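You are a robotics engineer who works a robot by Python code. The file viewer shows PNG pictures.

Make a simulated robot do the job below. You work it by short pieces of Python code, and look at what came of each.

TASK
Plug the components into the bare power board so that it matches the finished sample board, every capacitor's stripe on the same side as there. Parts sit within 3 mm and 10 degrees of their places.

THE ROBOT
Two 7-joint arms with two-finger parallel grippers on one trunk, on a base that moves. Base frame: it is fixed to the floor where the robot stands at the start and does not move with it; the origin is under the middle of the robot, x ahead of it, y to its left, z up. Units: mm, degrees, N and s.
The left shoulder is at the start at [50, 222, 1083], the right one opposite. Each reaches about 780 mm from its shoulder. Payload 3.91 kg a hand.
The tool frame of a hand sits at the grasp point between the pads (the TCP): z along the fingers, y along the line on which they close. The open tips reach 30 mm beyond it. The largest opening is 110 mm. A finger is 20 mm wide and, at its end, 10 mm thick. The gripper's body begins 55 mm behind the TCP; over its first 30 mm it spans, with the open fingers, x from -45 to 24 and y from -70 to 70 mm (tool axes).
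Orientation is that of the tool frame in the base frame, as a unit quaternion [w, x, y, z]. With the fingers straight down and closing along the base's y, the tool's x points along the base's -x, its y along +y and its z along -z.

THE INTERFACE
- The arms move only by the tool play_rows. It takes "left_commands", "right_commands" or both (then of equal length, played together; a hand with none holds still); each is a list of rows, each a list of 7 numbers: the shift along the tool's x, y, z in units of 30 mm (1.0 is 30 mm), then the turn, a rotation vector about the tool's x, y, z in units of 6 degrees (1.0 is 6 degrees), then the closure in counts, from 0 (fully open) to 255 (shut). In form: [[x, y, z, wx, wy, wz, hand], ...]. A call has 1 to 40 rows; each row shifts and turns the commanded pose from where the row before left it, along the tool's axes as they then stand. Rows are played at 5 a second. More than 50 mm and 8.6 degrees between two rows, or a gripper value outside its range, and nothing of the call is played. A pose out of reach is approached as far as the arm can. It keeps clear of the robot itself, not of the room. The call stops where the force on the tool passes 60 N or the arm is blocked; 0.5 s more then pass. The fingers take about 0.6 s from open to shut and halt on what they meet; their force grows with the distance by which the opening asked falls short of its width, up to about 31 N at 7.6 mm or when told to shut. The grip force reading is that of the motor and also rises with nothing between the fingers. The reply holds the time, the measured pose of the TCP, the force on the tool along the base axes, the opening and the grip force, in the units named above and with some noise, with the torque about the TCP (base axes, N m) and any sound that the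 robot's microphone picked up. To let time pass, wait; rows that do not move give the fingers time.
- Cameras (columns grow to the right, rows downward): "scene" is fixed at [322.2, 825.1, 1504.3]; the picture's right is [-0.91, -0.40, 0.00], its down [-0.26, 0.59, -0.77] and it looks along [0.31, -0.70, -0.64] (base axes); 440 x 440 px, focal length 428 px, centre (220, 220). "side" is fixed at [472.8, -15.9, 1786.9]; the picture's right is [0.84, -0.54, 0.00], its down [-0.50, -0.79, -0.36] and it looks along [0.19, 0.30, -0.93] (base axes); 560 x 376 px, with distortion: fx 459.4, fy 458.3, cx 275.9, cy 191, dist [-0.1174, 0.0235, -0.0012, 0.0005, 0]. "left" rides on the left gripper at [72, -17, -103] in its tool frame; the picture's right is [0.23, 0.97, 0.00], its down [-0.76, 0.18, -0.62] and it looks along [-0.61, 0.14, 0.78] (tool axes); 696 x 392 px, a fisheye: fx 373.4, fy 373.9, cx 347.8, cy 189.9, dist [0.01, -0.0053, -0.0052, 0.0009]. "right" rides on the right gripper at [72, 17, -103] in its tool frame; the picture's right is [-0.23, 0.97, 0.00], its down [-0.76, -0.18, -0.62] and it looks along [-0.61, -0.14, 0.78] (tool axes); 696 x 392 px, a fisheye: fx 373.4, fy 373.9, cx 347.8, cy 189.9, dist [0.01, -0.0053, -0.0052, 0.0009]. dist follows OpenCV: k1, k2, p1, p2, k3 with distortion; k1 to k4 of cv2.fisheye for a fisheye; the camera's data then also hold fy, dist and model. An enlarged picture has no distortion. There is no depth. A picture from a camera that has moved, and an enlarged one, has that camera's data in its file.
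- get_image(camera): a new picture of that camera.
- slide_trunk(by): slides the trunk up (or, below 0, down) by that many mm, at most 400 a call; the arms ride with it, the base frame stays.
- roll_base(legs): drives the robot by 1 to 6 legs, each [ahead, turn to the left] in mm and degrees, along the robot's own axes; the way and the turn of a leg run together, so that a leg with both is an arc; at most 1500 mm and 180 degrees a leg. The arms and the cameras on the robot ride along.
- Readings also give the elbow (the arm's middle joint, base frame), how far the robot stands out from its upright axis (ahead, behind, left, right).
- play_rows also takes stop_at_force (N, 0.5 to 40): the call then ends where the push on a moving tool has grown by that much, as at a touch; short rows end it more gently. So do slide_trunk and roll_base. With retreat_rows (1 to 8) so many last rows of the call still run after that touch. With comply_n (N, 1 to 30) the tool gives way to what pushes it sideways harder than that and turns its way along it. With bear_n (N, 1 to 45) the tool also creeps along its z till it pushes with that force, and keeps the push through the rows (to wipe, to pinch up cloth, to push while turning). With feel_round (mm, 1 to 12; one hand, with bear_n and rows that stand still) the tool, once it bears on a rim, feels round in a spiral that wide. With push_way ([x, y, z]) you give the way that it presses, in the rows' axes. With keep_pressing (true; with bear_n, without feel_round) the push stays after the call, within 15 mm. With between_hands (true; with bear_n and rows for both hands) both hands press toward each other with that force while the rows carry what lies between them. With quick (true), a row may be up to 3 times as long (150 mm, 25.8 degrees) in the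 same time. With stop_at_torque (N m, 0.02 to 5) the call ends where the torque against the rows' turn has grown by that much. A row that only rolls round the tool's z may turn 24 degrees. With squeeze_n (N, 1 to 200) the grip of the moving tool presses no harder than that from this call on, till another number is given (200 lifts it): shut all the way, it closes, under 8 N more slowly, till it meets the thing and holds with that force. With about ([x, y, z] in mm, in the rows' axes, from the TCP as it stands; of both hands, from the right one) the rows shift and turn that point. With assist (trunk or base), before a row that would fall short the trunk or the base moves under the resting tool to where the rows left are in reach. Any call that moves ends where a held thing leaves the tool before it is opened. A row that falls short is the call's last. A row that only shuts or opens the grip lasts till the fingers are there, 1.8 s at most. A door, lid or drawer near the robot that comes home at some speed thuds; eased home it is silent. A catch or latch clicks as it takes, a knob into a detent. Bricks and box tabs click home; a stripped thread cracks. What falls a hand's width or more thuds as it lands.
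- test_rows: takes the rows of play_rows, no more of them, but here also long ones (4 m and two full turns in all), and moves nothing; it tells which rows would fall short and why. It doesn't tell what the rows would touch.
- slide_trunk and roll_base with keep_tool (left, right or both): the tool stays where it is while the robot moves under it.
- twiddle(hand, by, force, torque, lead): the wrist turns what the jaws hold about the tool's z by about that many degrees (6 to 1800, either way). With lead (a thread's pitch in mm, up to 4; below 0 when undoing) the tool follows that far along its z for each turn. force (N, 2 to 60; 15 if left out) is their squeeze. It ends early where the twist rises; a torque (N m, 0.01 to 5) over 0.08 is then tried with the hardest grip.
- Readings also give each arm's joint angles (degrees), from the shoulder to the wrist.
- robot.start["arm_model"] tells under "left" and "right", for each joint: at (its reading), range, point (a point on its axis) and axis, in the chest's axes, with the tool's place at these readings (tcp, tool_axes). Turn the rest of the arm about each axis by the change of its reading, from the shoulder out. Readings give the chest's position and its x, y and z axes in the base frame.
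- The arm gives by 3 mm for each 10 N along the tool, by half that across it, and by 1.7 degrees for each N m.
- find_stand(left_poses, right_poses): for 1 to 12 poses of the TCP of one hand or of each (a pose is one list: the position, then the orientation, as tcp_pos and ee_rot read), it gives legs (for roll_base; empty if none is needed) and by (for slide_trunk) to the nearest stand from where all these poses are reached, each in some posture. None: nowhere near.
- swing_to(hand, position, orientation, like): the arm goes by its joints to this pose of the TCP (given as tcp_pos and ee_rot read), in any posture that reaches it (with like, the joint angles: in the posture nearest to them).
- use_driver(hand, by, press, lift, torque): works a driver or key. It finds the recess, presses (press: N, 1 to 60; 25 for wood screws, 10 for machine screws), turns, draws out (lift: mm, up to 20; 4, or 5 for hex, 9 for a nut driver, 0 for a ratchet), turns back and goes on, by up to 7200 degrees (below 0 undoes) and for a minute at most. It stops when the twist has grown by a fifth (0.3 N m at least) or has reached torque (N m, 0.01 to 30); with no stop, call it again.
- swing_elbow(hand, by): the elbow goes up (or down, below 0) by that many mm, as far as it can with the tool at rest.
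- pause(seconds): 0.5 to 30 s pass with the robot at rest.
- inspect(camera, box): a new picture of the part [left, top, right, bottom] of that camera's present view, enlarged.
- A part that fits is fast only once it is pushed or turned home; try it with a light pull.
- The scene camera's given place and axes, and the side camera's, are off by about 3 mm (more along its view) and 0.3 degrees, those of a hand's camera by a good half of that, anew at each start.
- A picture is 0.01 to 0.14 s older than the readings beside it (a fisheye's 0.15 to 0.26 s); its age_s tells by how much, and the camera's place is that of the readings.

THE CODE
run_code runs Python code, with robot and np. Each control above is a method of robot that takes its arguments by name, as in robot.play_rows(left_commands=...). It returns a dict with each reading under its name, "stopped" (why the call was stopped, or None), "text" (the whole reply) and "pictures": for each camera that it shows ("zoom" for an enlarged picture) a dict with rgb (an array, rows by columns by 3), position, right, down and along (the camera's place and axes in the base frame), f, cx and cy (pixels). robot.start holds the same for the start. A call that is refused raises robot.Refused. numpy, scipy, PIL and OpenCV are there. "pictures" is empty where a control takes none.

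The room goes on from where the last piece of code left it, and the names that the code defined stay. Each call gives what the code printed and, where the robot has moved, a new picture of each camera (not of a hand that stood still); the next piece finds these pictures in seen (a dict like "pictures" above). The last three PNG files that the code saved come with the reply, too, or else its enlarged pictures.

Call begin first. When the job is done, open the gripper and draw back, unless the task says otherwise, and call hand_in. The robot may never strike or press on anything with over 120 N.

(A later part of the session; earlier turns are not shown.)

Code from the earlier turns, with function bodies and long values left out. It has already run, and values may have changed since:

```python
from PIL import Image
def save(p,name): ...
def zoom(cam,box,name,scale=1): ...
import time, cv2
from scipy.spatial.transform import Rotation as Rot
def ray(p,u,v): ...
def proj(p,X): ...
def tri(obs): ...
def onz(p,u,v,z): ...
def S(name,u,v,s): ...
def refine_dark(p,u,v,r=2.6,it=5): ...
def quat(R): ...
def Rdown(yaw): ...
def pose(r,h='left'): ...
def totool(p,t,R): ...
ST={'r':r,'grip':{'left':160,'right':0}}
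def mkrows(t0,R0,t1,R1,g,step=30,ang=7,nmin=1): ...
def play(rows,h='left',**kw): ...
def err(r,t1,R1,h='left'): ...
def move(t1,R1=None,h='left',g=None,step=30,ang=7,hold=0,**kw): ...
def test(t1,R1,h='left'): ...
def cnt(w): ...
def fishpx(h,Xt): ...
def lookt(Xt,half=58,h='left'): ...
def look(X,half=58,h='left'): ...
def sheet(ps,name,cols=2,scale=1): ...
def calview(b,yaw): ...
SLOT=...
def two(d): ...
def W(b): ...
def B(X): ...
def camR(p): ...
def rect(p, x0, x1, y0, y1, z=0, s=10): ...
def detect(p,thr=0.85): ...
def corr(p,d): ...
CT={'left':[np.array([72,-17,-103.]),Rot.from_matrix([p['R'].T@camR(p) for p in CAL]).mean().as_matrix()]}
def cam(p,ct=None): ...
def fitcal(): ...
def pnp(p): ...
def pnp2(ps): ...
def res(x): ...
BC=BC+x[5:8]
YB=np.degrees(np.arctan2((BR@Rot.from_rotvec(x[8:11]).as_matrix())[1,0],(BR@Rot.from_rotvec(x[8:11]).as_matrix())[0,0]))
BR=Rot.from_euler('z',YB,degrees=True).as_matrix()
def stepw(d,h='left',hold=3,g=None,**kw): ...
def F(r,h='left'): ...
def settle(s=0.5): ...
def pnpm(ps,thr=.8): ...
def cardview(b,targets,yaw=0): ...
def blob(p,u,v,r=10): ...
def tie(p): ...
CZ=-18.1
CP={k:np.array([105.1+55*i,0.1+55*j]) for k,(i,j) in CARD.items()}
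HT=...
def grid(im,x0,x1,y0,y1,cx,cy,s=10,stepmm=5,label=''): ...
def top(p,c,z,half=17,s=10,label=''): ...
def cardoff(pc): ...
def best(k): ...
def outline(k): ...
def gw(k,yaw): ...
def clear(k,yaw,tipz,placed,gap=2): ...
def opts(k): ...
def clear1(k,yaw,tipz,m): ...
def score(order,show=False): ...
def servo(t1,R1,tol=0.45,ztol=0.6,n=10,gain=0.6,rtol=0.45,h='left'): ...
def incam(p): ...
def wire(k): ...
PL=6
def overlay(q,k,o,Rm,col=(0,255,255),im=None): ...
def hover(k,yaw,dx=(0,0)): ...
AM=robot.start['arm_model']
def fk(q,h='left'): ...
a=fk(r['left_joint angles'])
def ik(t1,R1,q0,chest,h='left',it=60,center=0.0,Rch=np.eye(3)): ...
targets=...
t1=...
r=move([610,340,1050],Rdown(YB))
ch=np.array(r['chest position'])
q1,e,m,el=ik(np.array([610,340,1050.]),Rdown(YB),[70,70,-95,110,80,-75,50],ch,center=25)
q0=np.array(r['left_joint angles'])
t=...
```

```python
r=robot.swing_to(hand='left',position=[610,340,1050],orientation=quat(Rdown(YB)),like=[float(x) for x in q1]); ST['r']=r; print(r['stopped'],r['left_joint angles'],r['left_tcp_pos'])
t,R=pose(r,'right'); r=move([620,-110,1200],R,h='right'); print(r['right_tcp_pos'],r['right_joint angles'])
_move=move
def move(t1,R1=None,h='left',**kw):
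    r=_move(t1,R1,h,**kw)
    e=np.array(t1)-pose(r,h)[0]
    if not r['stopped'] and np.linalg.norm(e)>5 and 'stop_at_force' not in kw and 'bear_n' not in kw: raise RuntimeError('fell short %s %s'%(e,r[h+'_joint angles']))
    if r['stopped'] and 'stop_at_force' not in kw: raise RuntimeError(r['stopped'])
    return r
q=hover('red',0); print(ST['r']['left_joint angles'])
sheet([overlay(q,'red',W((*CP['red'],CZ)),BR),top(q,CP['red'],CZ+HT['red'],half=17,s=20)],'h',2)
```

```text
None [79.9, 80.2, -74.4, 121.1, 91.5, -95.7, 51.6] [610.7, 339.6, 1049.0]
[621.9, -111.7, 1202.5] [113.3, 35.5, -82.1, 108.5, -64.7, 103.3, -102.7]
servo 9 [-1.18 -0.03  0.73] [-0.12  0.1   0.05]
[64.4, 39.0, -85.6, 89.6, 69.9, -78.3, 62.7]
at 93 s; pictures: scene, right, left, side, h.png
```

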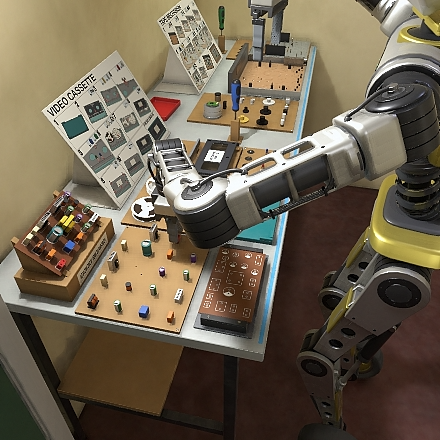

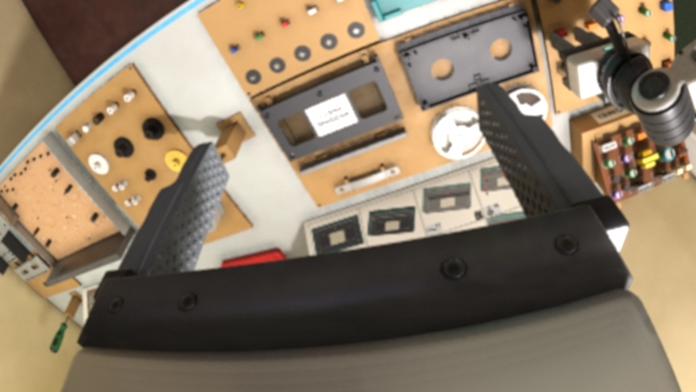

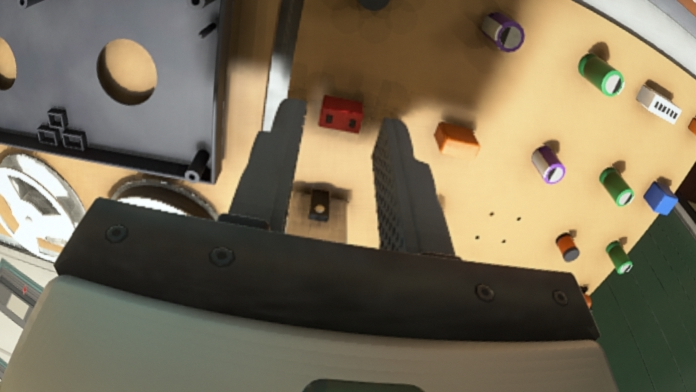

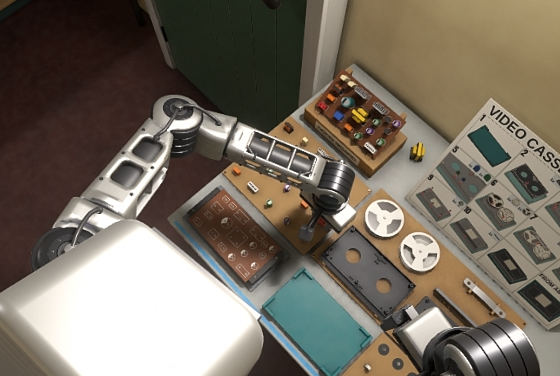

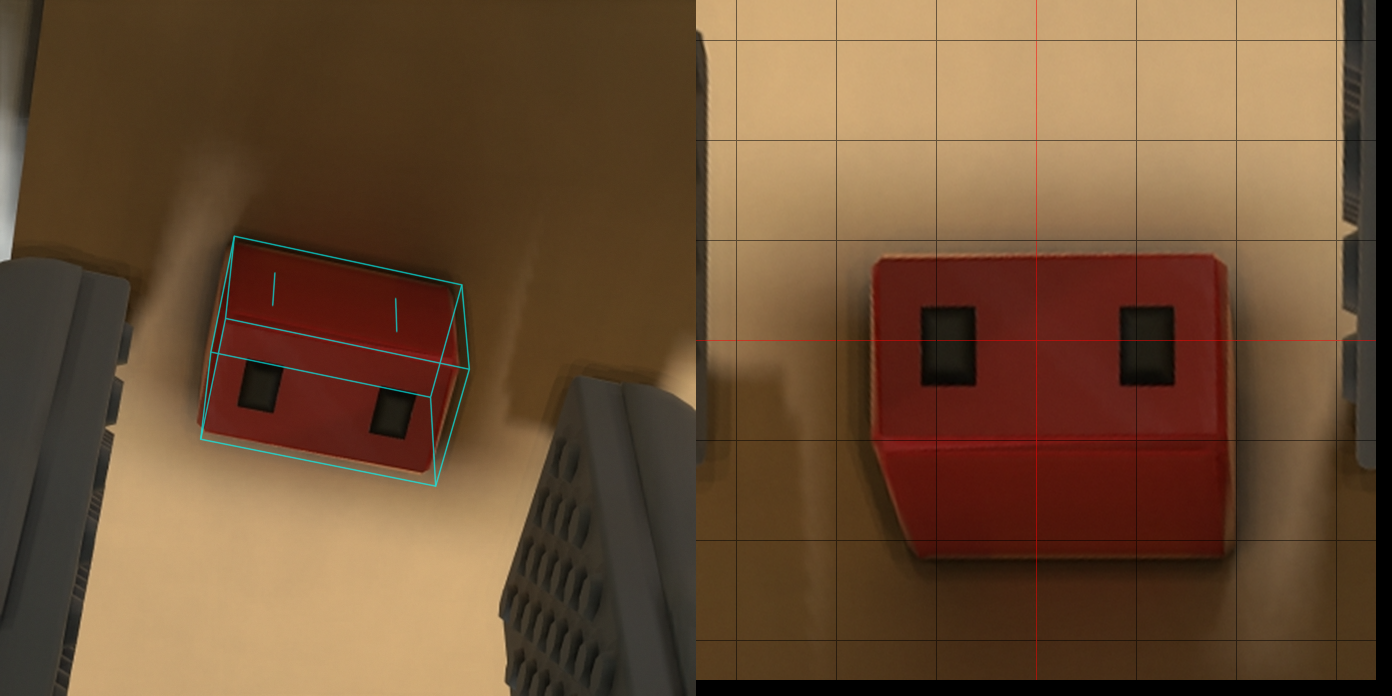

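```python
def rowsw(ds,h='left',g=None):
    t,R=pose(ST['r'],h); g=ST['grip'][h] if g is None else g
    return [[*map(float,R.T@np.array(d,float)/30),0,0,0,g] for d in ds]
stepw([0,0,15]); ref=np.array(ST['r']['left_tcp_pos'])
def show(tag):
    r=ST['r']; print(tag,np.array(r['left_tcp_pos'])-ref,r['left_joint angles'],r['chest position'],r['t'])
for i in range(4):
    play(rowsw([[0,0,5],[0,0,0],[0,0,-5],[0,0,0]])); show('fast')
for i in range(4):
    play(rowsw([[0,0,5]]+[[0,0,-.5]]*10+[[0,0,0]])); show('slow')
for i in range(4):
    play(rowsw([[0,0,0]]*8)); show('still')
for i in range(6):
    play(rowsw([[0,0,.05],[0,0,-.05]])); show('tiny')
```

```text
fast [ 0.7 -1.2  0.1] [66.9, 39.7, -86.4, 91.3, 71.6, -79.3, 63.5] [258.8, -0.1, 1214.5] 94.7
fast [ 0.5 -1.2  0.3] [66.8, 39.7, -86.3, 91.3, 71.6, -79.5, 63.5] [258.8, -0.0, 1214.5] 95.5
fast [-0.7  0.  -0.5] [66.7, 39.8, -86.1, 91.4, 71.5, -79.5, 63.5] [258.7, -0.0, 1214.5] 96.5
fast [-0.5 -0.1 -0.4] [66.6, 39.8, -86.0, 91.4, 71.5, -79.6, 63.4] [258.8, -0.0, 1214.5] 97.4
slow [-0.6 -0.1  0. ] [66.5, 39.8, -85.9, 91.5, 71.4, -79.7, 63.4] [258.7, -0.0, 1214.5] 99.9
slow [ 0.3 -0.9 -0.6] [66.5, 39.6, -85.8, 91.3, 71.4, -79.8, 63.5] [258.7, -0.0, 1214.5] 102.4
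slow [ 0.3 -0.8 -0.8] [66.4, 39.6, -85.7, 91.3, 71.3, -79.8, 63.4] [258.7, -0.0, 1214.5] 104.9
slow [ 0.1  0.4 -0.2] [66.2, 39.7, -85.5, 91.4, 71.2, -79.8, 63.4] [258.7, -0.0, 1214.5] 107.4
still [0.2 0.4 0. ] [66.3, 39.7, -85.5, 91.4, 71.2, -79.8, 63.4] [258.7, -0.0, 1214.5] 109.1
still [0.2 0.4 0. ] [66.3, 39.7, -85.5, 91.4, 71.2, -79.8, 63.4] [258.7, -0.0, 1214.5] 110.8
still [0.2 0.4 0. ] [66.3, 39.7, -85.5, 91.4, 71.2, -79.8, 63.4] [258.7, -0.0, 1214.5] 112.5
still [ 0.2  0.4 -0.1] [66.3, 39.7, -85.5, 91.4, 71.2, -79.8, 63.4] [258.7, -0.0, 1214.5] 114.2
tiny [ 0.1  0.4 -0.1] [66.3, 39.7, -85.5, 91.4, 71.2, -79.8, 63.4] [258.7, -0.0, 1214.5] 114.7
tiny [0.2 0.4 0. ] [66.3, 39.7, -85.5, 91.4, 71.2, -79.8, 63.4] [258.7, -0.0, 1214.5] 115.2
tiny [0.2 0.4 0. ] [66.3, 39.7, -85.5, 91.4, 71.2, -79.8, 63.4] [258.7, -0.0, 1214.5] 115.7
tiny [ 0.2  0.4 -0.1] [66.3, 39.7, -85.5, 91.4, 71.2, -79.8, 63.4] [258.7, -0.0, 1214.5] 116.2
tiny [ 0.1  0.4 -0.1] [66.3, 39.7, -85.5, 91.4, 71.2, -79.8, 63.4] [258.7, -0.0, 1214.5] 116.7
tiny [0.2 0.4 0. ] [66.3, 39.7, -85.5, 91.4, 71.2, -79.8, 63.4] [258.7, -0.0, 1214.5] 117.2
at 117 s; pictures: scene, left, side
```

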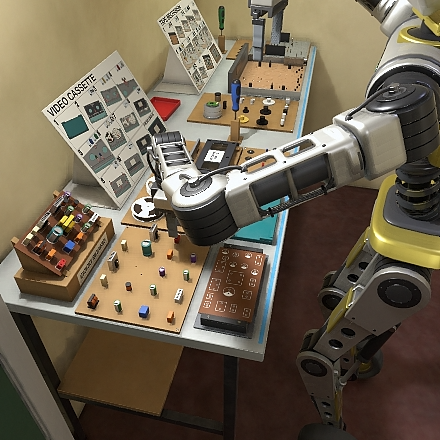

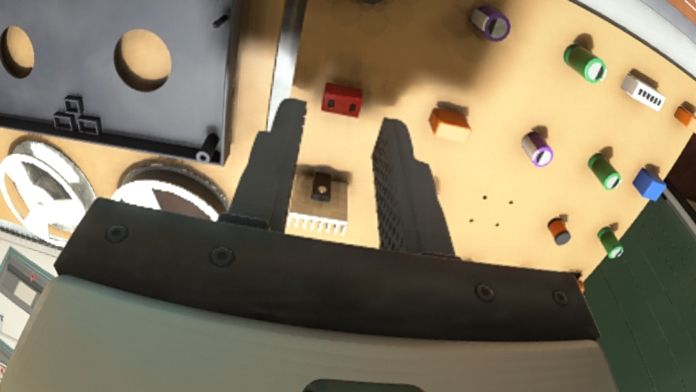

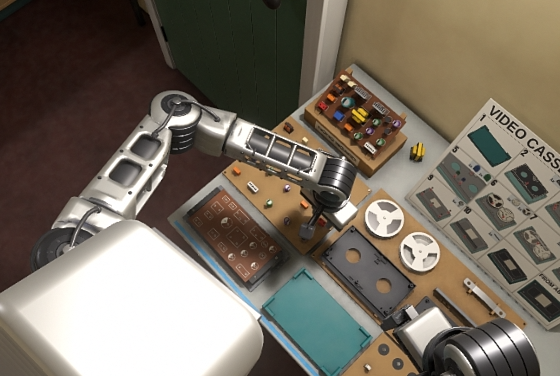

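```python
def servo(t1,R1,tol=0.5,ztol=0.9,n=16,rtol=0.6,h='left',quiet=False):
    last=None
    for i in range(n):
        e,w=err(ST['r'],t1,R1,h)
        if np.linalg.norm(e)>8: raise RuntimeError('far off %s'%e)
        if np.hypot(e[0],e[1])<tol and abs(e[2])<ztol and np.linalg.norm(w)<rtol: break
        t,R=pose(ST['r'],h); g=ST['grip'][h]
        gain=max(0.3,0.7/(1+.5*i)) if np.linalg.norm(e)<2.2 else 0.8
        ww=R.T@w*0.5 if np.linalg.norm(w)>0.35 else np.zeros(3)
        rows=[[*map(float,R.T@e*gain/30),*map(float,ww/6),g]]
        if last is not None and np.linalg.norm(t-last)<0.25: rows=[[0,0,-1.5/30,0,0,0,g]]+rows+[[0,0,1.5/30,0,0,0,g]]
        last=t
        r=play(rows+[[0,0,0,0,0,0,g]],h)
        if r['stopped']: raise RuntimeError(r['stopped'])
    e,w=err(ST['r'],t1,R1,h)
    if not quiet: print('servo',i,e,w)
    return e
def grip(c,n=4,**kw): return play([[0,0,0,0,0,0,float(c)]]*n,**kw)
def rep(tag=''):
    r=ST['r']; print(tag,'tcp',B(r['left_tcp_pos']),'F',F(r)@BR,'T',np.array(r['left_ft_torque'])@BR,'w',r['left_width'],'gf',r['left_grip_force'])
k='red'; R1=Rdown(YB); t1=W((*(CP[k]+(-.35,-.6)),CZ+34.5))
move(t1,R1,step=4,stop_at_force=6); servo(t1,R1); settle(); rep('open')
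pa=lookt([0,0,28],58)
grip(255,6); rep('shut')
pb=lookt([0,0,28],58)
sheet([overlay(cam(p),'red',W((*(CP[k]+(-.35,-.6)),CZ)),BR) for p in (pa,pb)],'h',2)
```

```text
servo 15 [-1.11 -0.28 -0.67] [-0.12  0.1   0.05]
open tcp [ 160.78 -110.51   16.87] F [-0.1  -0.11 -0.02] T [ 0.03 -0.03  0.  ] w 29.9 gf 0.0
shut tcp [ 160.74 -110.19   16.77] F [ 0.14  0.   -0.15] T [-0.01  0.02  0.01] w 16.8 gf 31.0
at 132 s; pictures: scene, left, side, h.png
```

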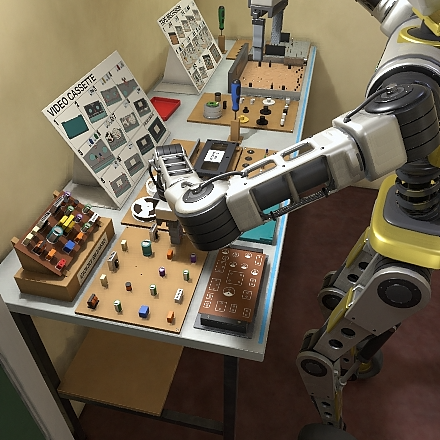

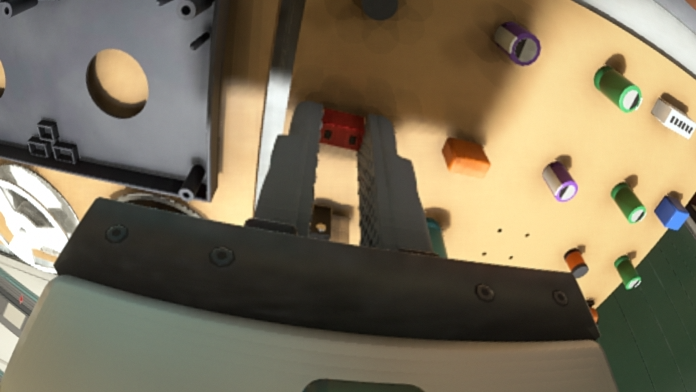

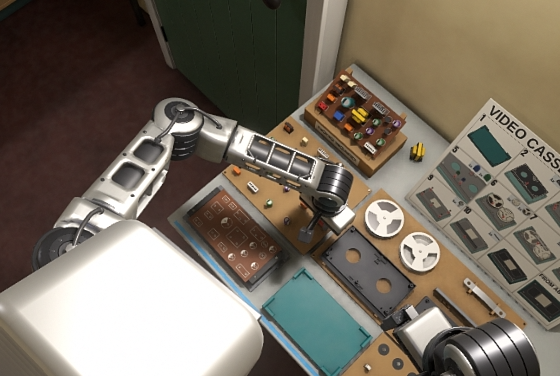

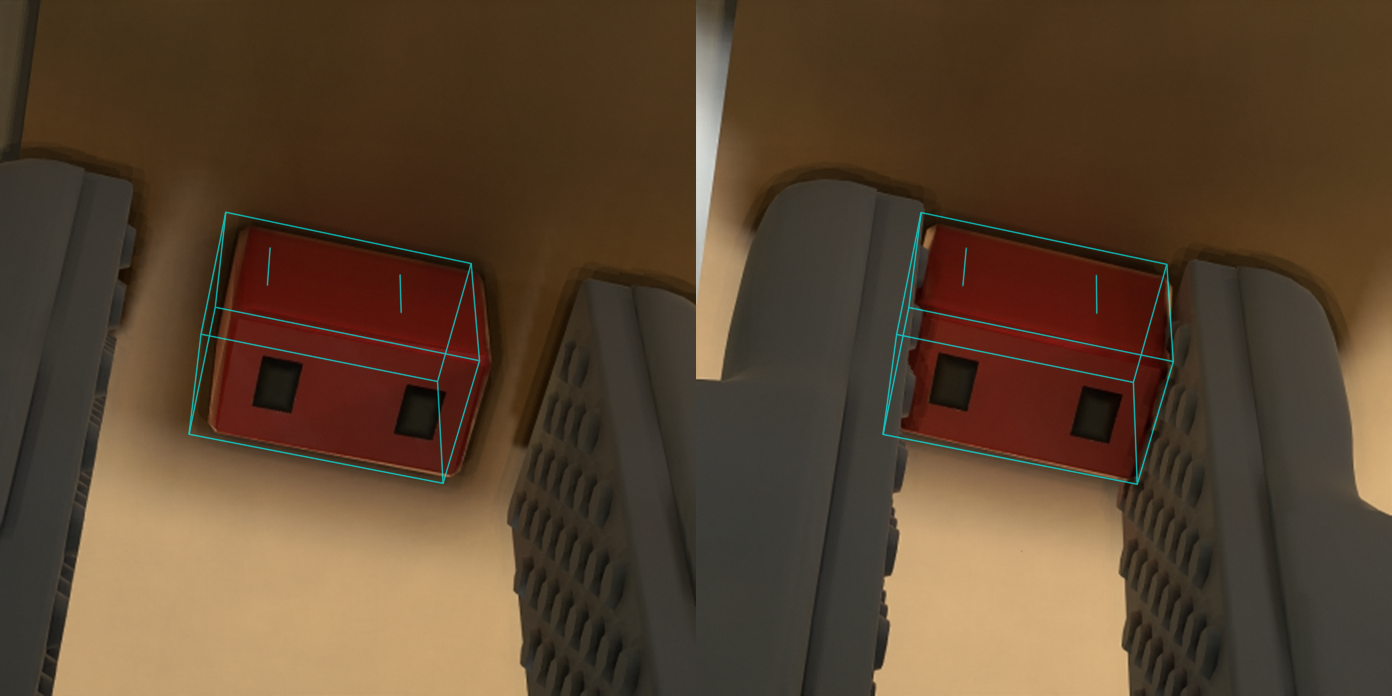

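```python
G={'t':pose(ST['r'])[0],'R':pose(ST['r'])[1]}
for i in range(6):
    stepw([0,0,2]); rep()
t,R=pose(ST['r']); move([t[0],t[1],BC[2]+90],R1,step=15); settle(); rep('up')
pb=lookt([0,0,28],58)
print(G['R'].T@(W((*(CP[k]+(-.35,-.6)),CZ))-G['t']))
sheet([pb],'h',1,1.4)
```

```text
tcp [ 160.46 -109.53   19.37] F [ 0.05  0.03 -0.18] T [0.02 0.01 0.02] w 16.8 gf 30.5
 tcp [ 160.37 -111.04   20.97] F [-0.32  0.25 -0.11] T [-0.04  0.02 -0.01] w 16.8 gf 30.2
 tcp [ 160.24 -111.22   23.17] F [-0.2   0.18 -0.18] T [ 0.01 -0.02  0.01] w 16.8 gf 31.5
 tcp [ 160.86 -111.13   25.87] F [-0.04 -0.08  0.13] T [0.   0.02 0.01] w 16.8 gf 30.4
 tcp [ 160.16 -111.1    27.17] F [-0.08  0.12  0.18] T [-0.   -0.06 -0.04] w 16.8 gf 31.1
 tcp [ 159.9  -110.34   29.17] F [-0.45 -0.26  0.08] T [-0.03  0.01  0.  ] w 16.8 gf 30.9
up tcp [ 160.51 -112.49   90.17] F [ 0.05  0.13 -0.18] T [-0.01 -0.02  0.02] w 17.1 gf 31.1
[ 1.11 -0.09 34.87]
at 139 s; pictures: scene, left, side, h.png
```

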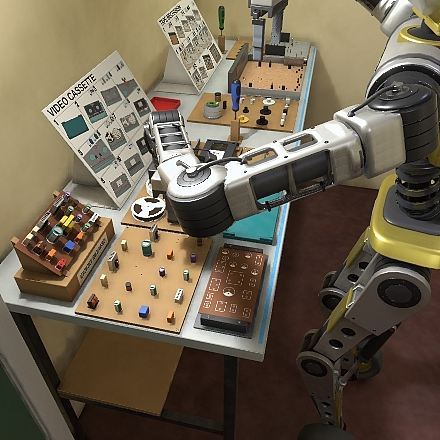

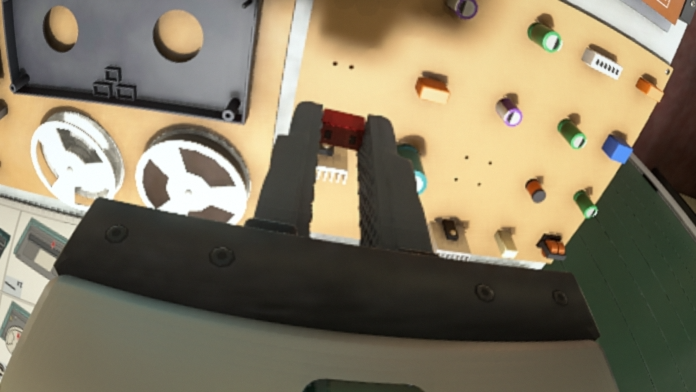

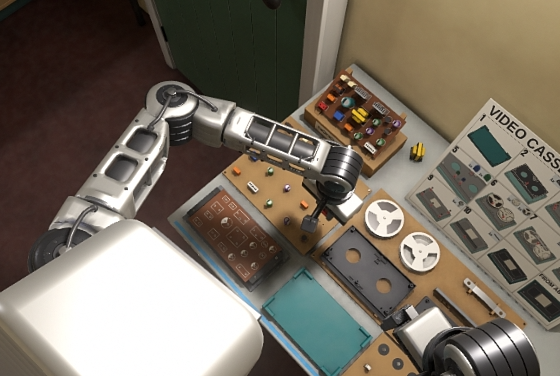

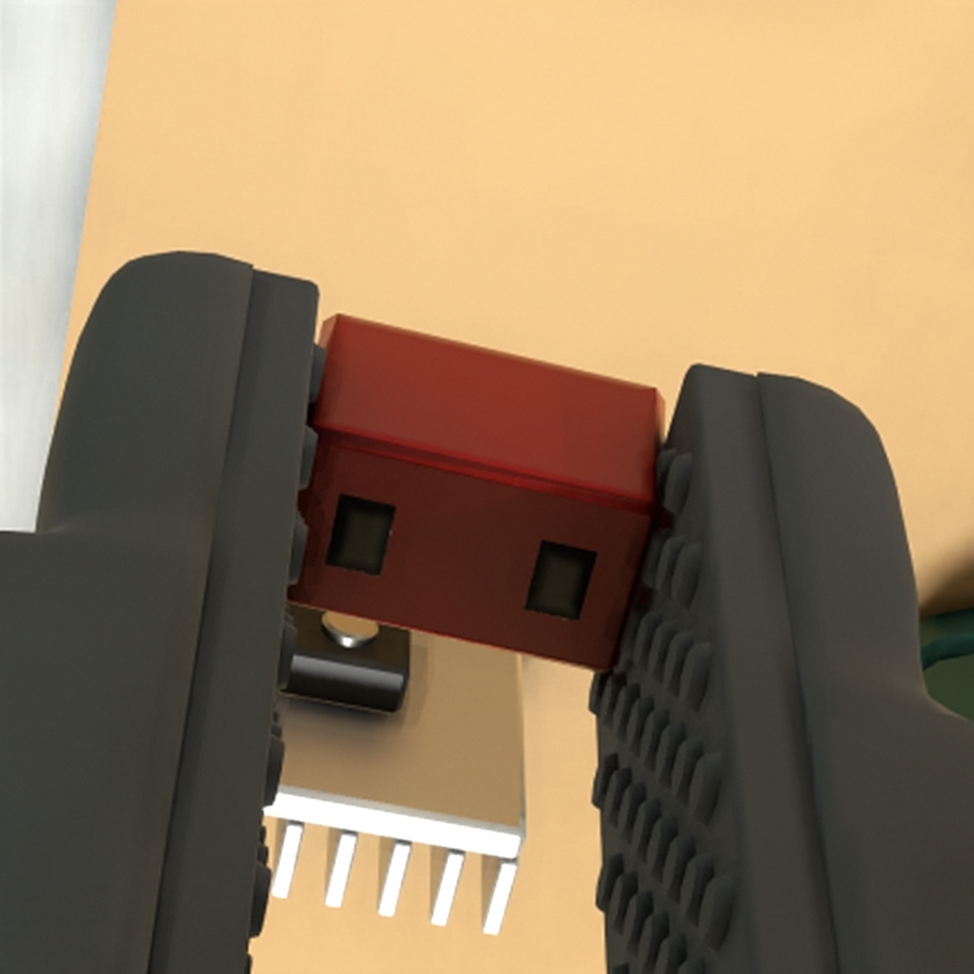

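```python
RP=np.diag([-1.,1,-1])  # part axes in the tool at yaw 0
def inhand_view(k,o,Rm=RP,p=None,half=17,s=20):
    if p is None: p=lookt(o-np.array([0,0,HT[k]/2]),58)
    q=incam(p)
    xs=np.arange(half,-half,-1/s); Y,X=np.meshgrid(xs,xs)
    P=o+np.stack([X,Y,np.full_like(X,HT[k])],-1)@RP.T; uv=proj(q,P).astype(np.float32)
    im=cv2.remap(q['rgb'],uv[...,0],uv[...,1],cv2.INTER_CUBIC)
    br=lambda a:np.clip((a/255.)**0.75*255,0,255).astype(np.uint8)
    q['rgb']=br(q['rgb'])
    return [overlay(q,k,o,Rm),grid(br(im),-half,half,-half,half,0,0,s,label=k)]
def truepose(verbose=True):
    ps=[lookt([10,y,ST['r']['left_tcp_pos'][2]-BC[2]],85) for y in (-45,45)]
    x,n,e=pnpm(ps)
    if x is None: print('no pnp',n); return None
    q=corr(cam(ps[0]),x); R=camR(q)@CT['left'][1].T; t=q['position']-R@CT['left'][0]
    t0,R0=pose(ST['r']); d=(t+R@[0,0,40]-t0-R0@[0,0,40])
    if verbose: print('pnp n',n,'e %.2f'%e,'true-read at pins',d@BR,'rot',np.degrees(Rot.from_matrix(R@R0.T).as_rotvec())@BR)
    return t,R,d,ps
o=np.array([1.1,0,34.9])
move(W((*SLOT[k],90)),R1); t1=W((*SLOT[k],50)); move(t1,R1,step=10); settle(); print(ST['r']['left_joint angles'])
tp=truepose()
for i in range(3):
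    play(rowsw([[(-1)**i*8,(-1)**(i//2)*8,5],[0,0,0],[-(-1)**i*8,-(-1)**(i//2)*8,-5],[0,0,0]])); settle(); tp=truepose()
sheet(inhand_view(k,o)+tp[3],'h',2)
```

```text
[50.2, 91.1, -90.3, 136.5, 59.2, -63.1, 64.1]
pnp n 9 e 0.01 true-read at pins [-0.11 -0.63  0.03] rot [ 0.05 -0.06  0.08]
pnp n 8 e 0.01 true-read at pins [0.45 0.8  0.09] rot [ 0.05 -0.06  0.08]
pnp n 8 e 0.01 true-read at pins [0.61 0.79 0.06] rot [ 0.05 -0.09  0.09]
pnp n 8 e 0.01 true-read at pins [ 0.19 -0.68 -0.8 ] rot [ 0.08 -0.07  0.1 ]
at 148 s; pictures: scene, left, side, h.png
```

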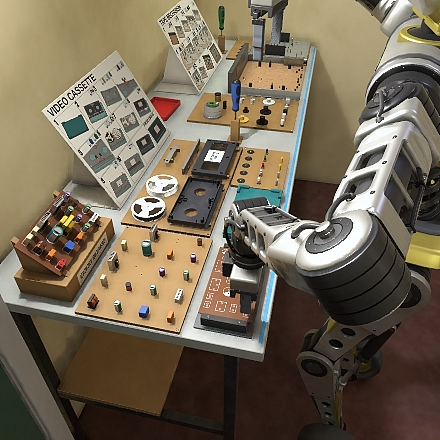

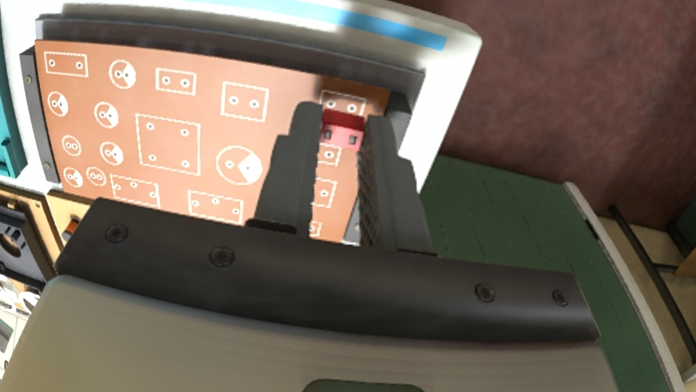

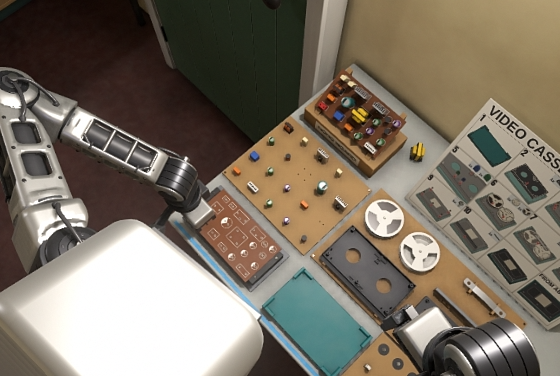

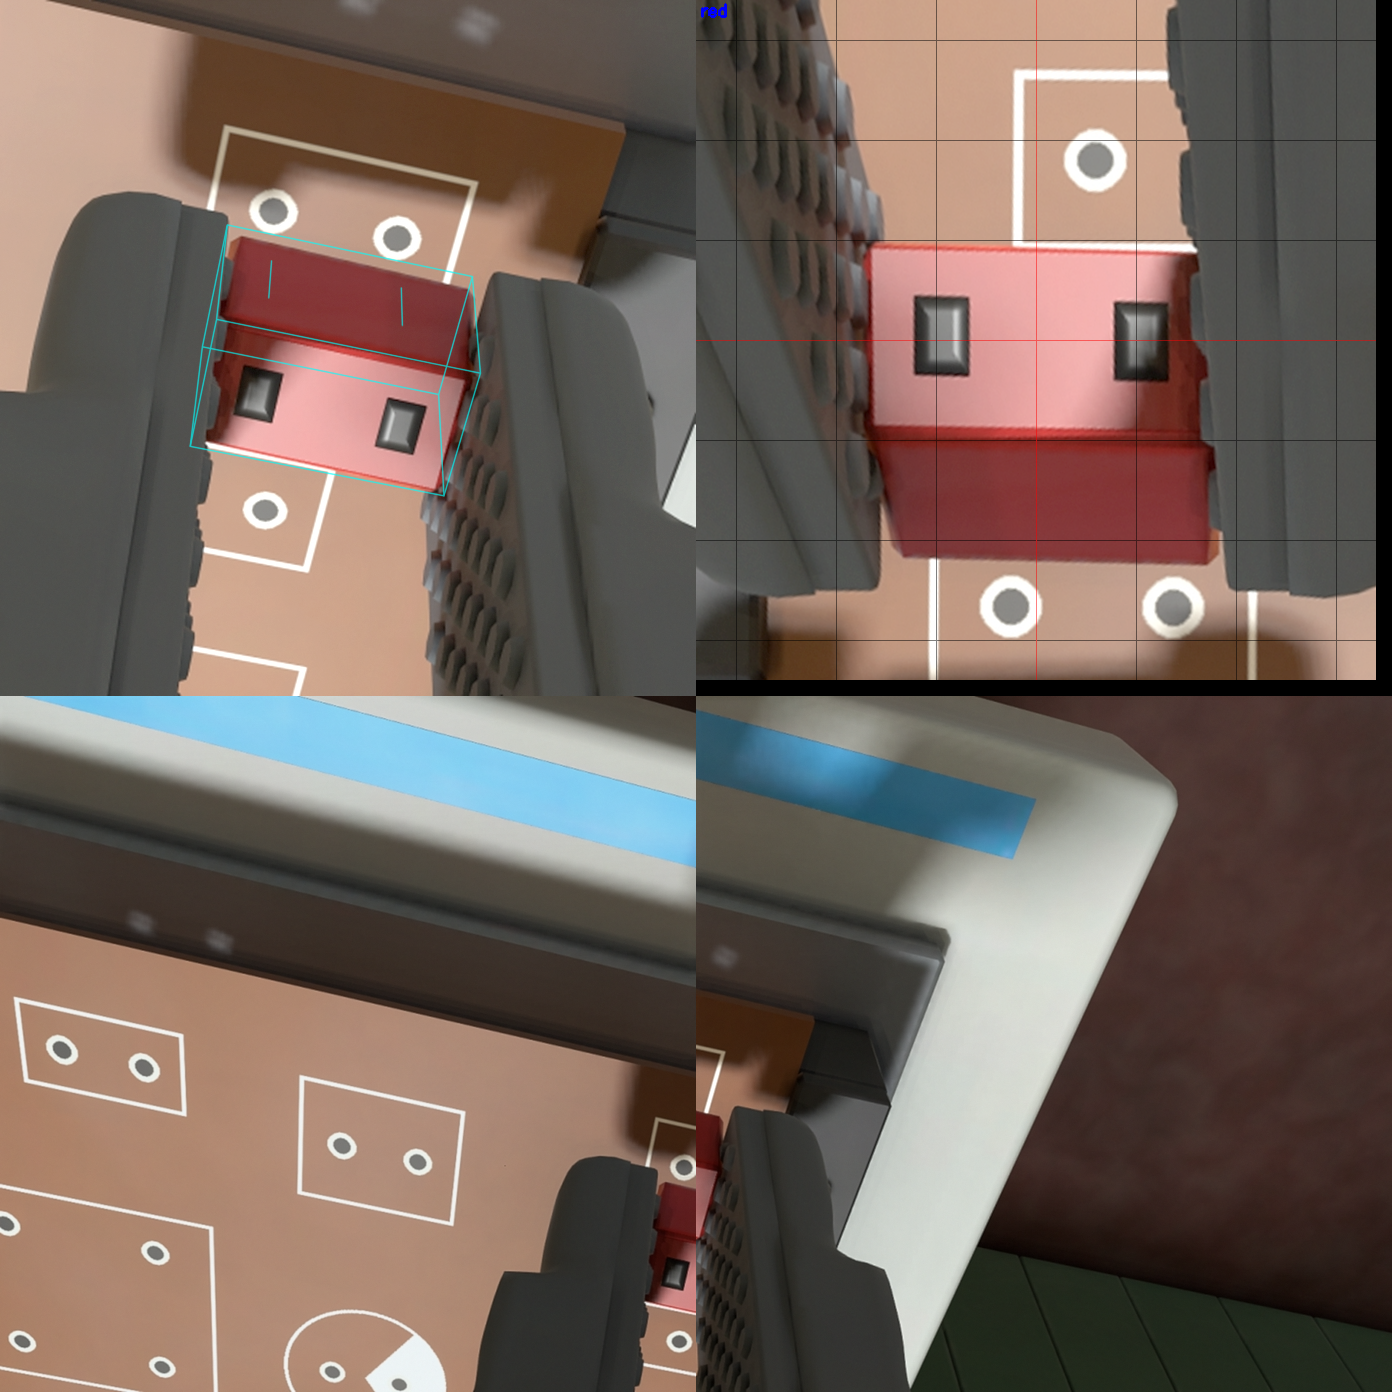

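```python
def truepose(verbose=True,pts=None):
    if pts is None:
        t,R=pose(ST['r']); b=B(t); pts=[(np.clip(b[0],-15,15),np.clip(b[1]+d,-60,60),0) for d in (-50,50)]
    ps=[look(W(x),85) for x in pts]
    x,n,e=pnpm(ps)
    if x is None: print('no pnp',n); return None
    q=corr(cam(ps[0]),x); R=camR(q)@CT['left'][1].T; t=q['position']-R@CT['left'][0]
    t0,R0=pose(ST['r']); d=(t+R@[0,0,40]-t0-R0@[0,0,40])
    if verbose: print('pnp n',n,'e %.2f'%e,'true',B(t+R@[0,0,40]),'read',B(t0+R0@[0,0,40]),'rot',np.degrees(Rot.from_matrix(R@Rdown(YB).T).as_rotvec())@BR)
    return t,R,d,ps
for i in range(3):
    play(rowsw([[(-1)**i*8,(-1)**(i//2)*8,5],[0,0,0],[-(-1)**i*8,-(-1)**(i//2)*8,-5],[0,0,0]])); settle(); tp=truepose()
for d in [(.3,0,0)]*4+[(-.3,0,0)]*4+[(0,.3,0)]*3+[(0,-.3,0)]*3:
    stepw(BR@np.array(d)); print(d,end=' '); tp=truepose()
Image.fromarray(tp[3][0]['rgb']).save('h.png')
```

```text
pnp n 23 e 0.04 true [-39.6   74.58  11.01] read [-39.64  74.19  11.67] rot [-0.03  0.04  0.38]
pnp n 24 e 0.06 true [-39.92  73.69  10.94] read [-41.07  73.65  10.77] rot [-0.03  0.01  0.4 ]
pnp n 23 e 0.02 true [-40.08  74.87  10.93] read [-39.65  74.7   11.27] rot [-0.04  0.05  0.41]
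(0.3, 0, 0) pnp n 24 e 0.04 true [-39.3   74.71  10.37] read [-39.7   75.53   9.67] rot [-0.05  0.02  0.4 ]
(0.3, 0, 0) pnp n 24 e 0.04 true [-39.27  74.89  10.47] read [-39.68  75.63   9.67] rot [-0.03  0.01  0.42]
(0.3, 0, 0) pnp n 22 e 0.11 true [-38.22  75.18  10.61] read [-40.06  74.68   9.97] rot [-0.    0.06  0.41]
(0.3, 0, 0) pnp n 22 e 0.11 true [-38.31  75.09  10.57] read [-40.18  74.6    9.97] rot [-0.01  0.07  0.4 ]
(-0.3, 0, 0) pnp n 22 e 0.10 true [-38.32  75.13  10.58] read [-40.16  74.7    9.97] rot [-0.01  0.07  0.4 ]
(-0.3, 0, 0) pnp n 22 e 0.11 true [-38.32  75.13  10.58] read [-40.16  74.7    9.97] rot [-0.01  0.07  0.4 ]
(-0.3, 0, 0) pnp n 23 e 0.14 true [-39.3   74.76  10.27] read [-39.56  73.57   9.77] rot [-0.1  0.   0.4]
(-0.3, 0, 0) pnp n 23 e 0.07 true [-39.24  74.89  10.42] read [-39.44  73.65   9.77] rot [-0.05  0.    0.42]
(0, 0.3, 0) pnp n 23 e 0.14 true [-39.21  74.84  10.3 ] read [-39.46  73.55   9.77] rot [-0.09 -0.    0.41]
(0, 0.3, 0) pnp n 23 e 0.14 true [-39.57  75.91  10.56] read [-40.58  75.18  10.57] rot [0.01 0.09 0.4 ]
(0, 0.3, 0) pnp n 23 e 0.13 true [-39.5   75.84  10.59] read [-40.59  75.09  10.57] rot [0.   0.08 0.4 ]
(0, -0.3, 0) pnp n 23 e 0.14 true [-39.51  75.83  10.58] read [-40.59  75.09  10.57] rot [0.   0.08 0.4 ]
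(0, -0.3, 0) pnp n 23 e 0.14 true [-39.5   75.84  10.59] read [-40.59  75.09  10.57] rot [0.   0.08 0.4 ]
(0, -0.3, 0) pnp n 23 e 0.04 true [-39.29  74.85  10.54] read [-38.98  74.48  10.47] rot [-0.01  0.02  0.4 ]
at 165 s; pictures: scene, side, h.png
```

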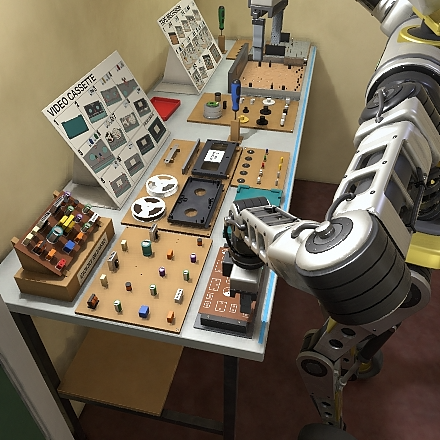

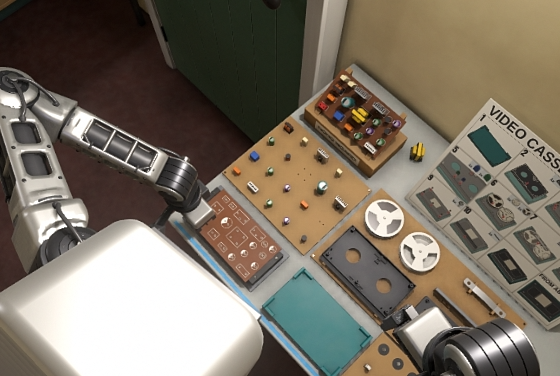

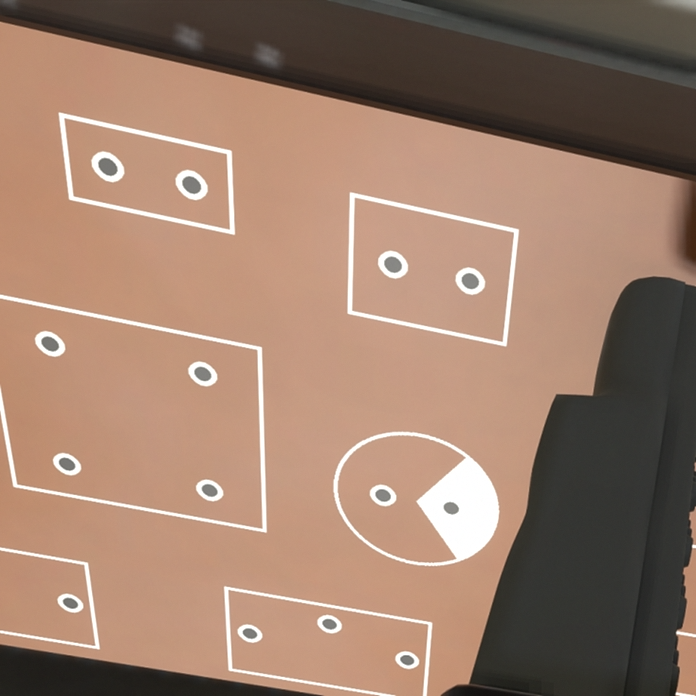

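```python
def delta(dw,ww=np.zeros(3),about=np.zeros(3),step=30,hold=1,**kw):
    # shift the tool point 'about' by dw (base axes) and turn by ww (deg, base axes), relative to the commanded pose
    t,R=pose(ST['r']); R1=Rot.from_rotvec(np.radians(ww)).as_matrix()@R
    t1=t+R@about+dw-R1@about; g=ST['grip']['left']
    return play(mkrows(t,R,t1,R1,g,step,7)+[[0,0,0,0,0,0,g]]*hold,**kw)
def partpose(o,Rm,tp):
    t,R=tp[:2]; Rb=BR.T@R@Rm
    return B(t+R@o), Rb, np.degrees(Rot.from_matrix(Rb).as_rotvec())
def align(k,o,Rm,z,tol=0.3,n=8,pts=None,off=(0,0)):
    tip=o+Rm@np.array([0,0,-PL])
    for i in range(n):
        settle(); tp=truepose(False,pts)
        if tp is None: raise RuntimeError('no pnp')
        b,Rb,w=partpose(tip,Rm,tp); e=np.array([*(np.array(SLOT[k])+off),z-PL])-b
        print(' align',i,'e',e,'w',w,'n',sum(len(p['idx']) for p in tp[3]))
        if np.hypot(*e[:2])<tol and abs(e[2])<1 and np.abs(w).max()<.6: return tp
        if i==n-1: return tp
        gain=1 if np.linalg.norm(e)>1.5 else .8
        dw=e*gain; 
        if abs(e[2])<1: dw[2]=0
        kw={'stop_at_force':3,'step':2} if e[2]<-2 else {}
        r=delta(BR@dw,-BR@w*(1 if np.abs(w).max()>.3 else 0),tip,**kw)
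        if r['stopped']: return None
def Rz(a): return Rot.from_euler('z',a,degrees=True).as_matrix()
o=np.array([1.0,-0.27,34.9]); Rm=RP@Rz(-1.7)
tp=align(k,o,Rm,11); rep()
def lower(dz,f=3,step=0.8):
    r=delta(np.array([0,0,-dz]),step=step,hold=0,stop_at_force=f); st=r['stopped']
    r=play([[0,0,0,0,0,0,ST['grip']['left']]]*3)
    tp=truepose(False); b,Rb,w=partpose(o,Rm,tp)
    print('lowered: body bottom',b-(*SLOT[k],0),'F',F(r)@BR,'stopped' if st else ''); return b,st
for i in range(6):
    b,st=lower(2)
    if st or F(ST['r'])[2]>2 or b[2]<0.5: break
sheet(inhand_view(k,o,Rm),'h',2)
```

```text
align 0 e [ 0.26  0.46 -4.64] w [-0.02  0.02 -1.29] n 23
 align 1 e [ 0.66 -0.3   0.05] w [-0.07  0.1  -0.  ] n 21
 align 2 e [ 0.55 -0.23  0.01] w [-0.1   0.04 -0.01] n 21
 align 3 e [-0.57  0.38 -0.11] w [-0.06  0.05 -0.02] n 21
 align 4 e [-0.51  0.33 -0.07] w [-0.06  0.05 -0.01] n 21
 align 5 e [ 0.75 -0.32  0.07] w [-0.08  0.11 -0.04] n 21
 align 6 e [-0.56  0.21 -0.01] w [-0.05  0.04  0.  ] n 21
 align 7 e [ 0.74 -0.26  0.14] w [-0.11  0.05 -0.03] n 21
 tcp [-39.04  75.9   45.37] F [ 0.12 -0.01 -0.22] T [-0.04 -0.02  0.02] w 17.1 gf 30.9
lowered: body bottom [-0.03  0.74  9.47] F [-0.19  0.1   0.  ] 
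lowered: body bottom [0.09 0.7  7.28] F [ 0.15 -0.24  0.06] 
STOPPED: stopped in row 3 (left hand): the force on the tool changed by as much as was asked; the commanded pose now lies on the row's line, as far along as the tool got
lowered: body bottom [-0.19  0.39  5.85] F [-0.12  0.05 -0.19] stopped
at 178 s; pictures: scene, left, side, h.png
```

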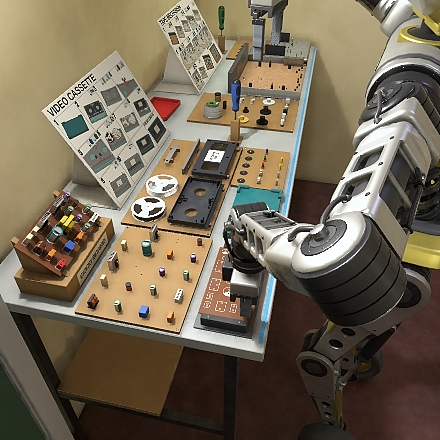

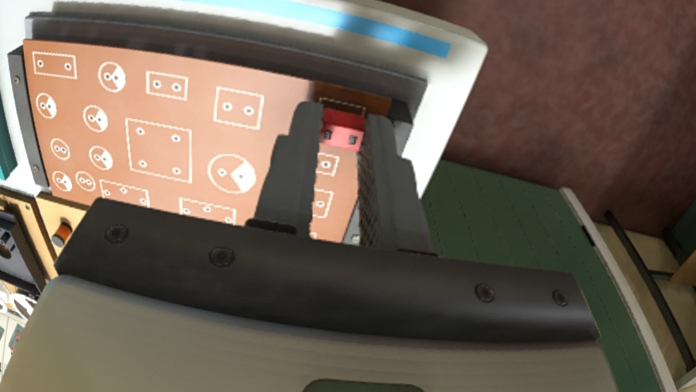

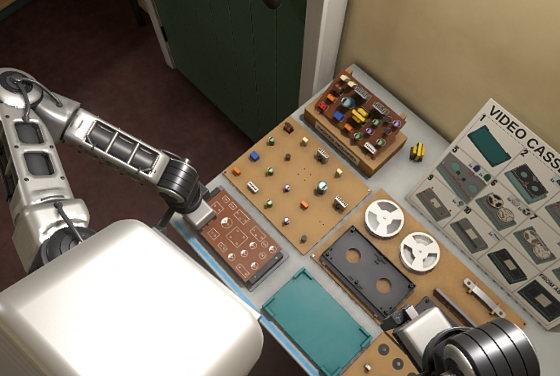

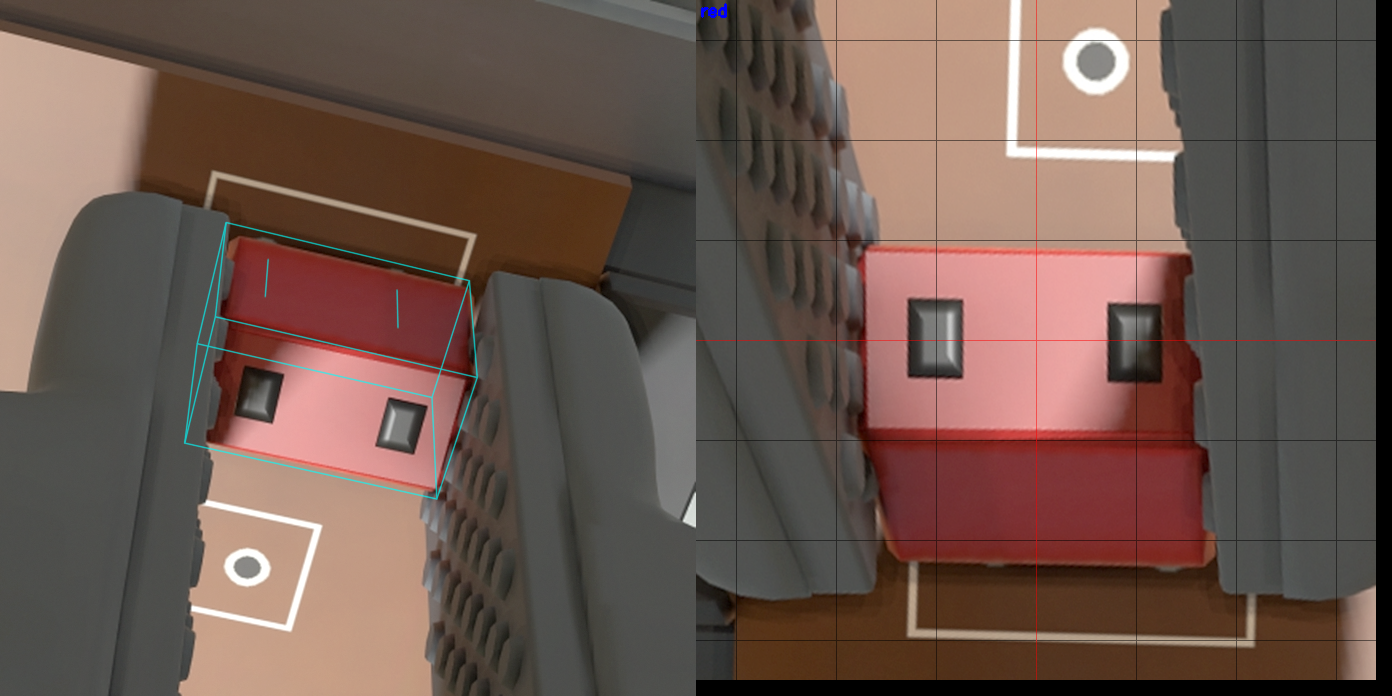

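```python
def state(tag=''):
    r=ST['r']; tp=truepose(False); b,Rb,w=partpose(o,Rm,tp)
    print(tag,'bottom',b-(*SLOT[k],0),'w',w,'F',F(r)@BR,'T',np.array(r['left_ft_torque'])@BR,'wd',r['left_width']); return b-(*SLOT[k],0),F(r)@BR
for i in range(8):
    stepw([0,0,-.7]); b,f=state()
    if f[2]>5 or b[2]<0.3: break
sheet(inhand_view(k,o,Rm),'h',2)
```

```text
bottom [-0.19  0.39  5.83] w [-0.07  0.04 -0.08] F [-0.55  0.06  2.9 ] T [ 0.05  0.   -0.04] wd 17.1
 bottom [-0.19  0.39  5.83] w [-0.07  0.04 -0.07] F [-0.1   0.12  2.47] T [-0.01  0.03 -0.04] wd 17.1
 bottom [-0.18  0.36  5.46] w [-0.06  0.03 -0.09] F [-0.16  0.63  4.8 ] T [ 0.03  0.03 -0.01] wd 17.1
 bottom [-0.18  0.35  5.49] w [-0.03  0.06 -0.1 ] F [-0.69  0.76  5.52] T [ 0.    0.02 -0.05] wd 17.1
at 182 s; pictures: scene, side, h.png
```

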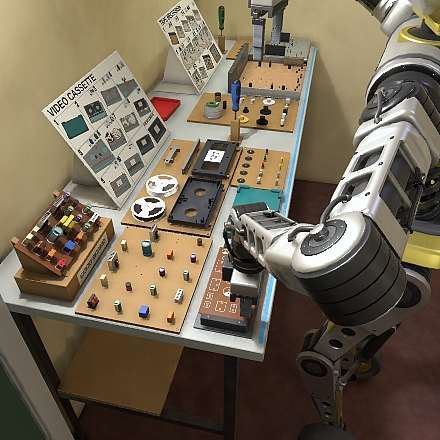

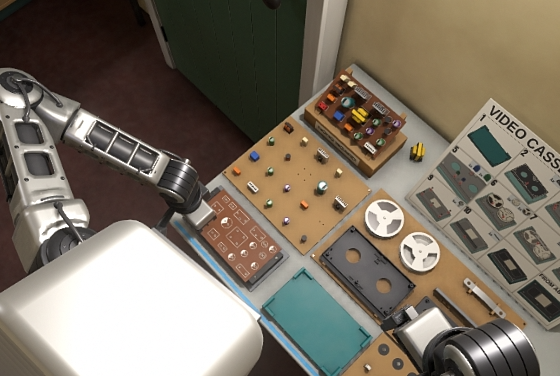

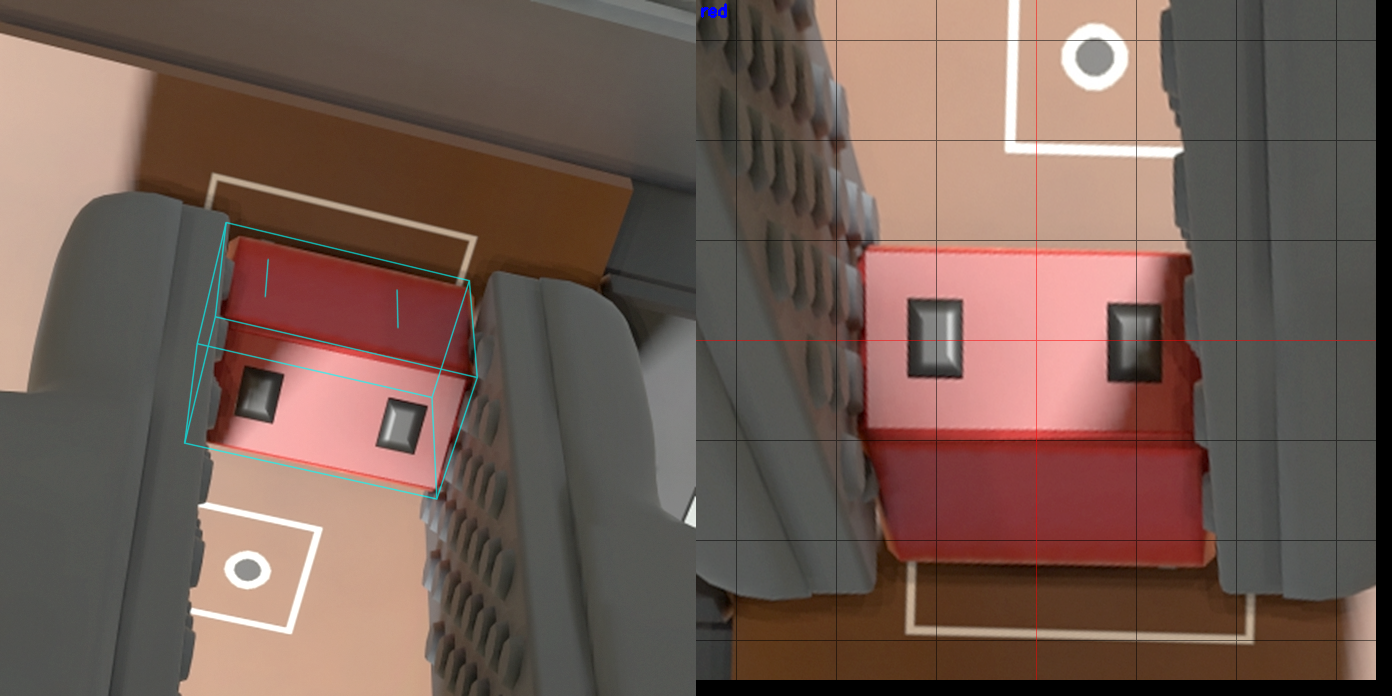

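```python
stepw([0,0,5]); state()
a=np.radians(35)
RO=BR@np.array([[0,-np.sin(a),-np.cos(a)],[-1,0,0],[0,np.cos(a),-np.sin(a)]]).T
tO=W((0,-195,65))
ch=np.array(ST['r']['chest position']); qr=ST['r']['right_joint angles']; print(qr)
for q0 in (qr,[60,50,-90,100,-60,40,0],[60,50,-90,100,60,-40,0]):
    q,e,m,el=ik(tO,RO,q0,ch,'right',center=25); print(q,round(e,1),m,el)
print(test(tO+[0,0,120],RO,'right'))
X,e=tri([S('scene_full',567,192,2.4),(seen['right'],0,0)]) if False else (None,None)
print('screwdriver foot',onz(*S('scene_full',566,335,2.4),802))
```

```text
bottom [-0.24  0.35  7.75] w [-0.04  0.07 -0.01] F [-0.1 -0.3 -0.3] T [ 0.01  0.04 -0.01] wd 16.9
[113.1, 35.4, -82.1, 108.4, -64.8, 103.4, -102.7]
[  53.05   30.27  -88.88  104.78  -89.91   34.4  -172.  ] 277.2 0.0 [ 524.38 -354.34 1054.09]
[  72.22   27.13 -112.01  104.59  -69.52   17.13  127.31] 0.0 34.98647683221586 [ 568.66 -340.8  1123.75]
[ 53.88  30.26 -89.84 104.58  91.12 -33.75 -45.34] 0.0 39.42220880585829 [ 526.53 -354.26 1056.93]
right hand would fall short: row 12, 13, 14 (row 12: joint 7 at its end (1 is at the shoulder); short by 9.0 mm and 4.0 degrees; another posture of the arm reaches the last pose; with assist the robot looks for a place from which the rows are in reach)
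screwdriver foot [ 779.72 -337.21  802.  ]
at 183 s; pictures: scene, side, 394_zoom.png, 395_zoom.png
```

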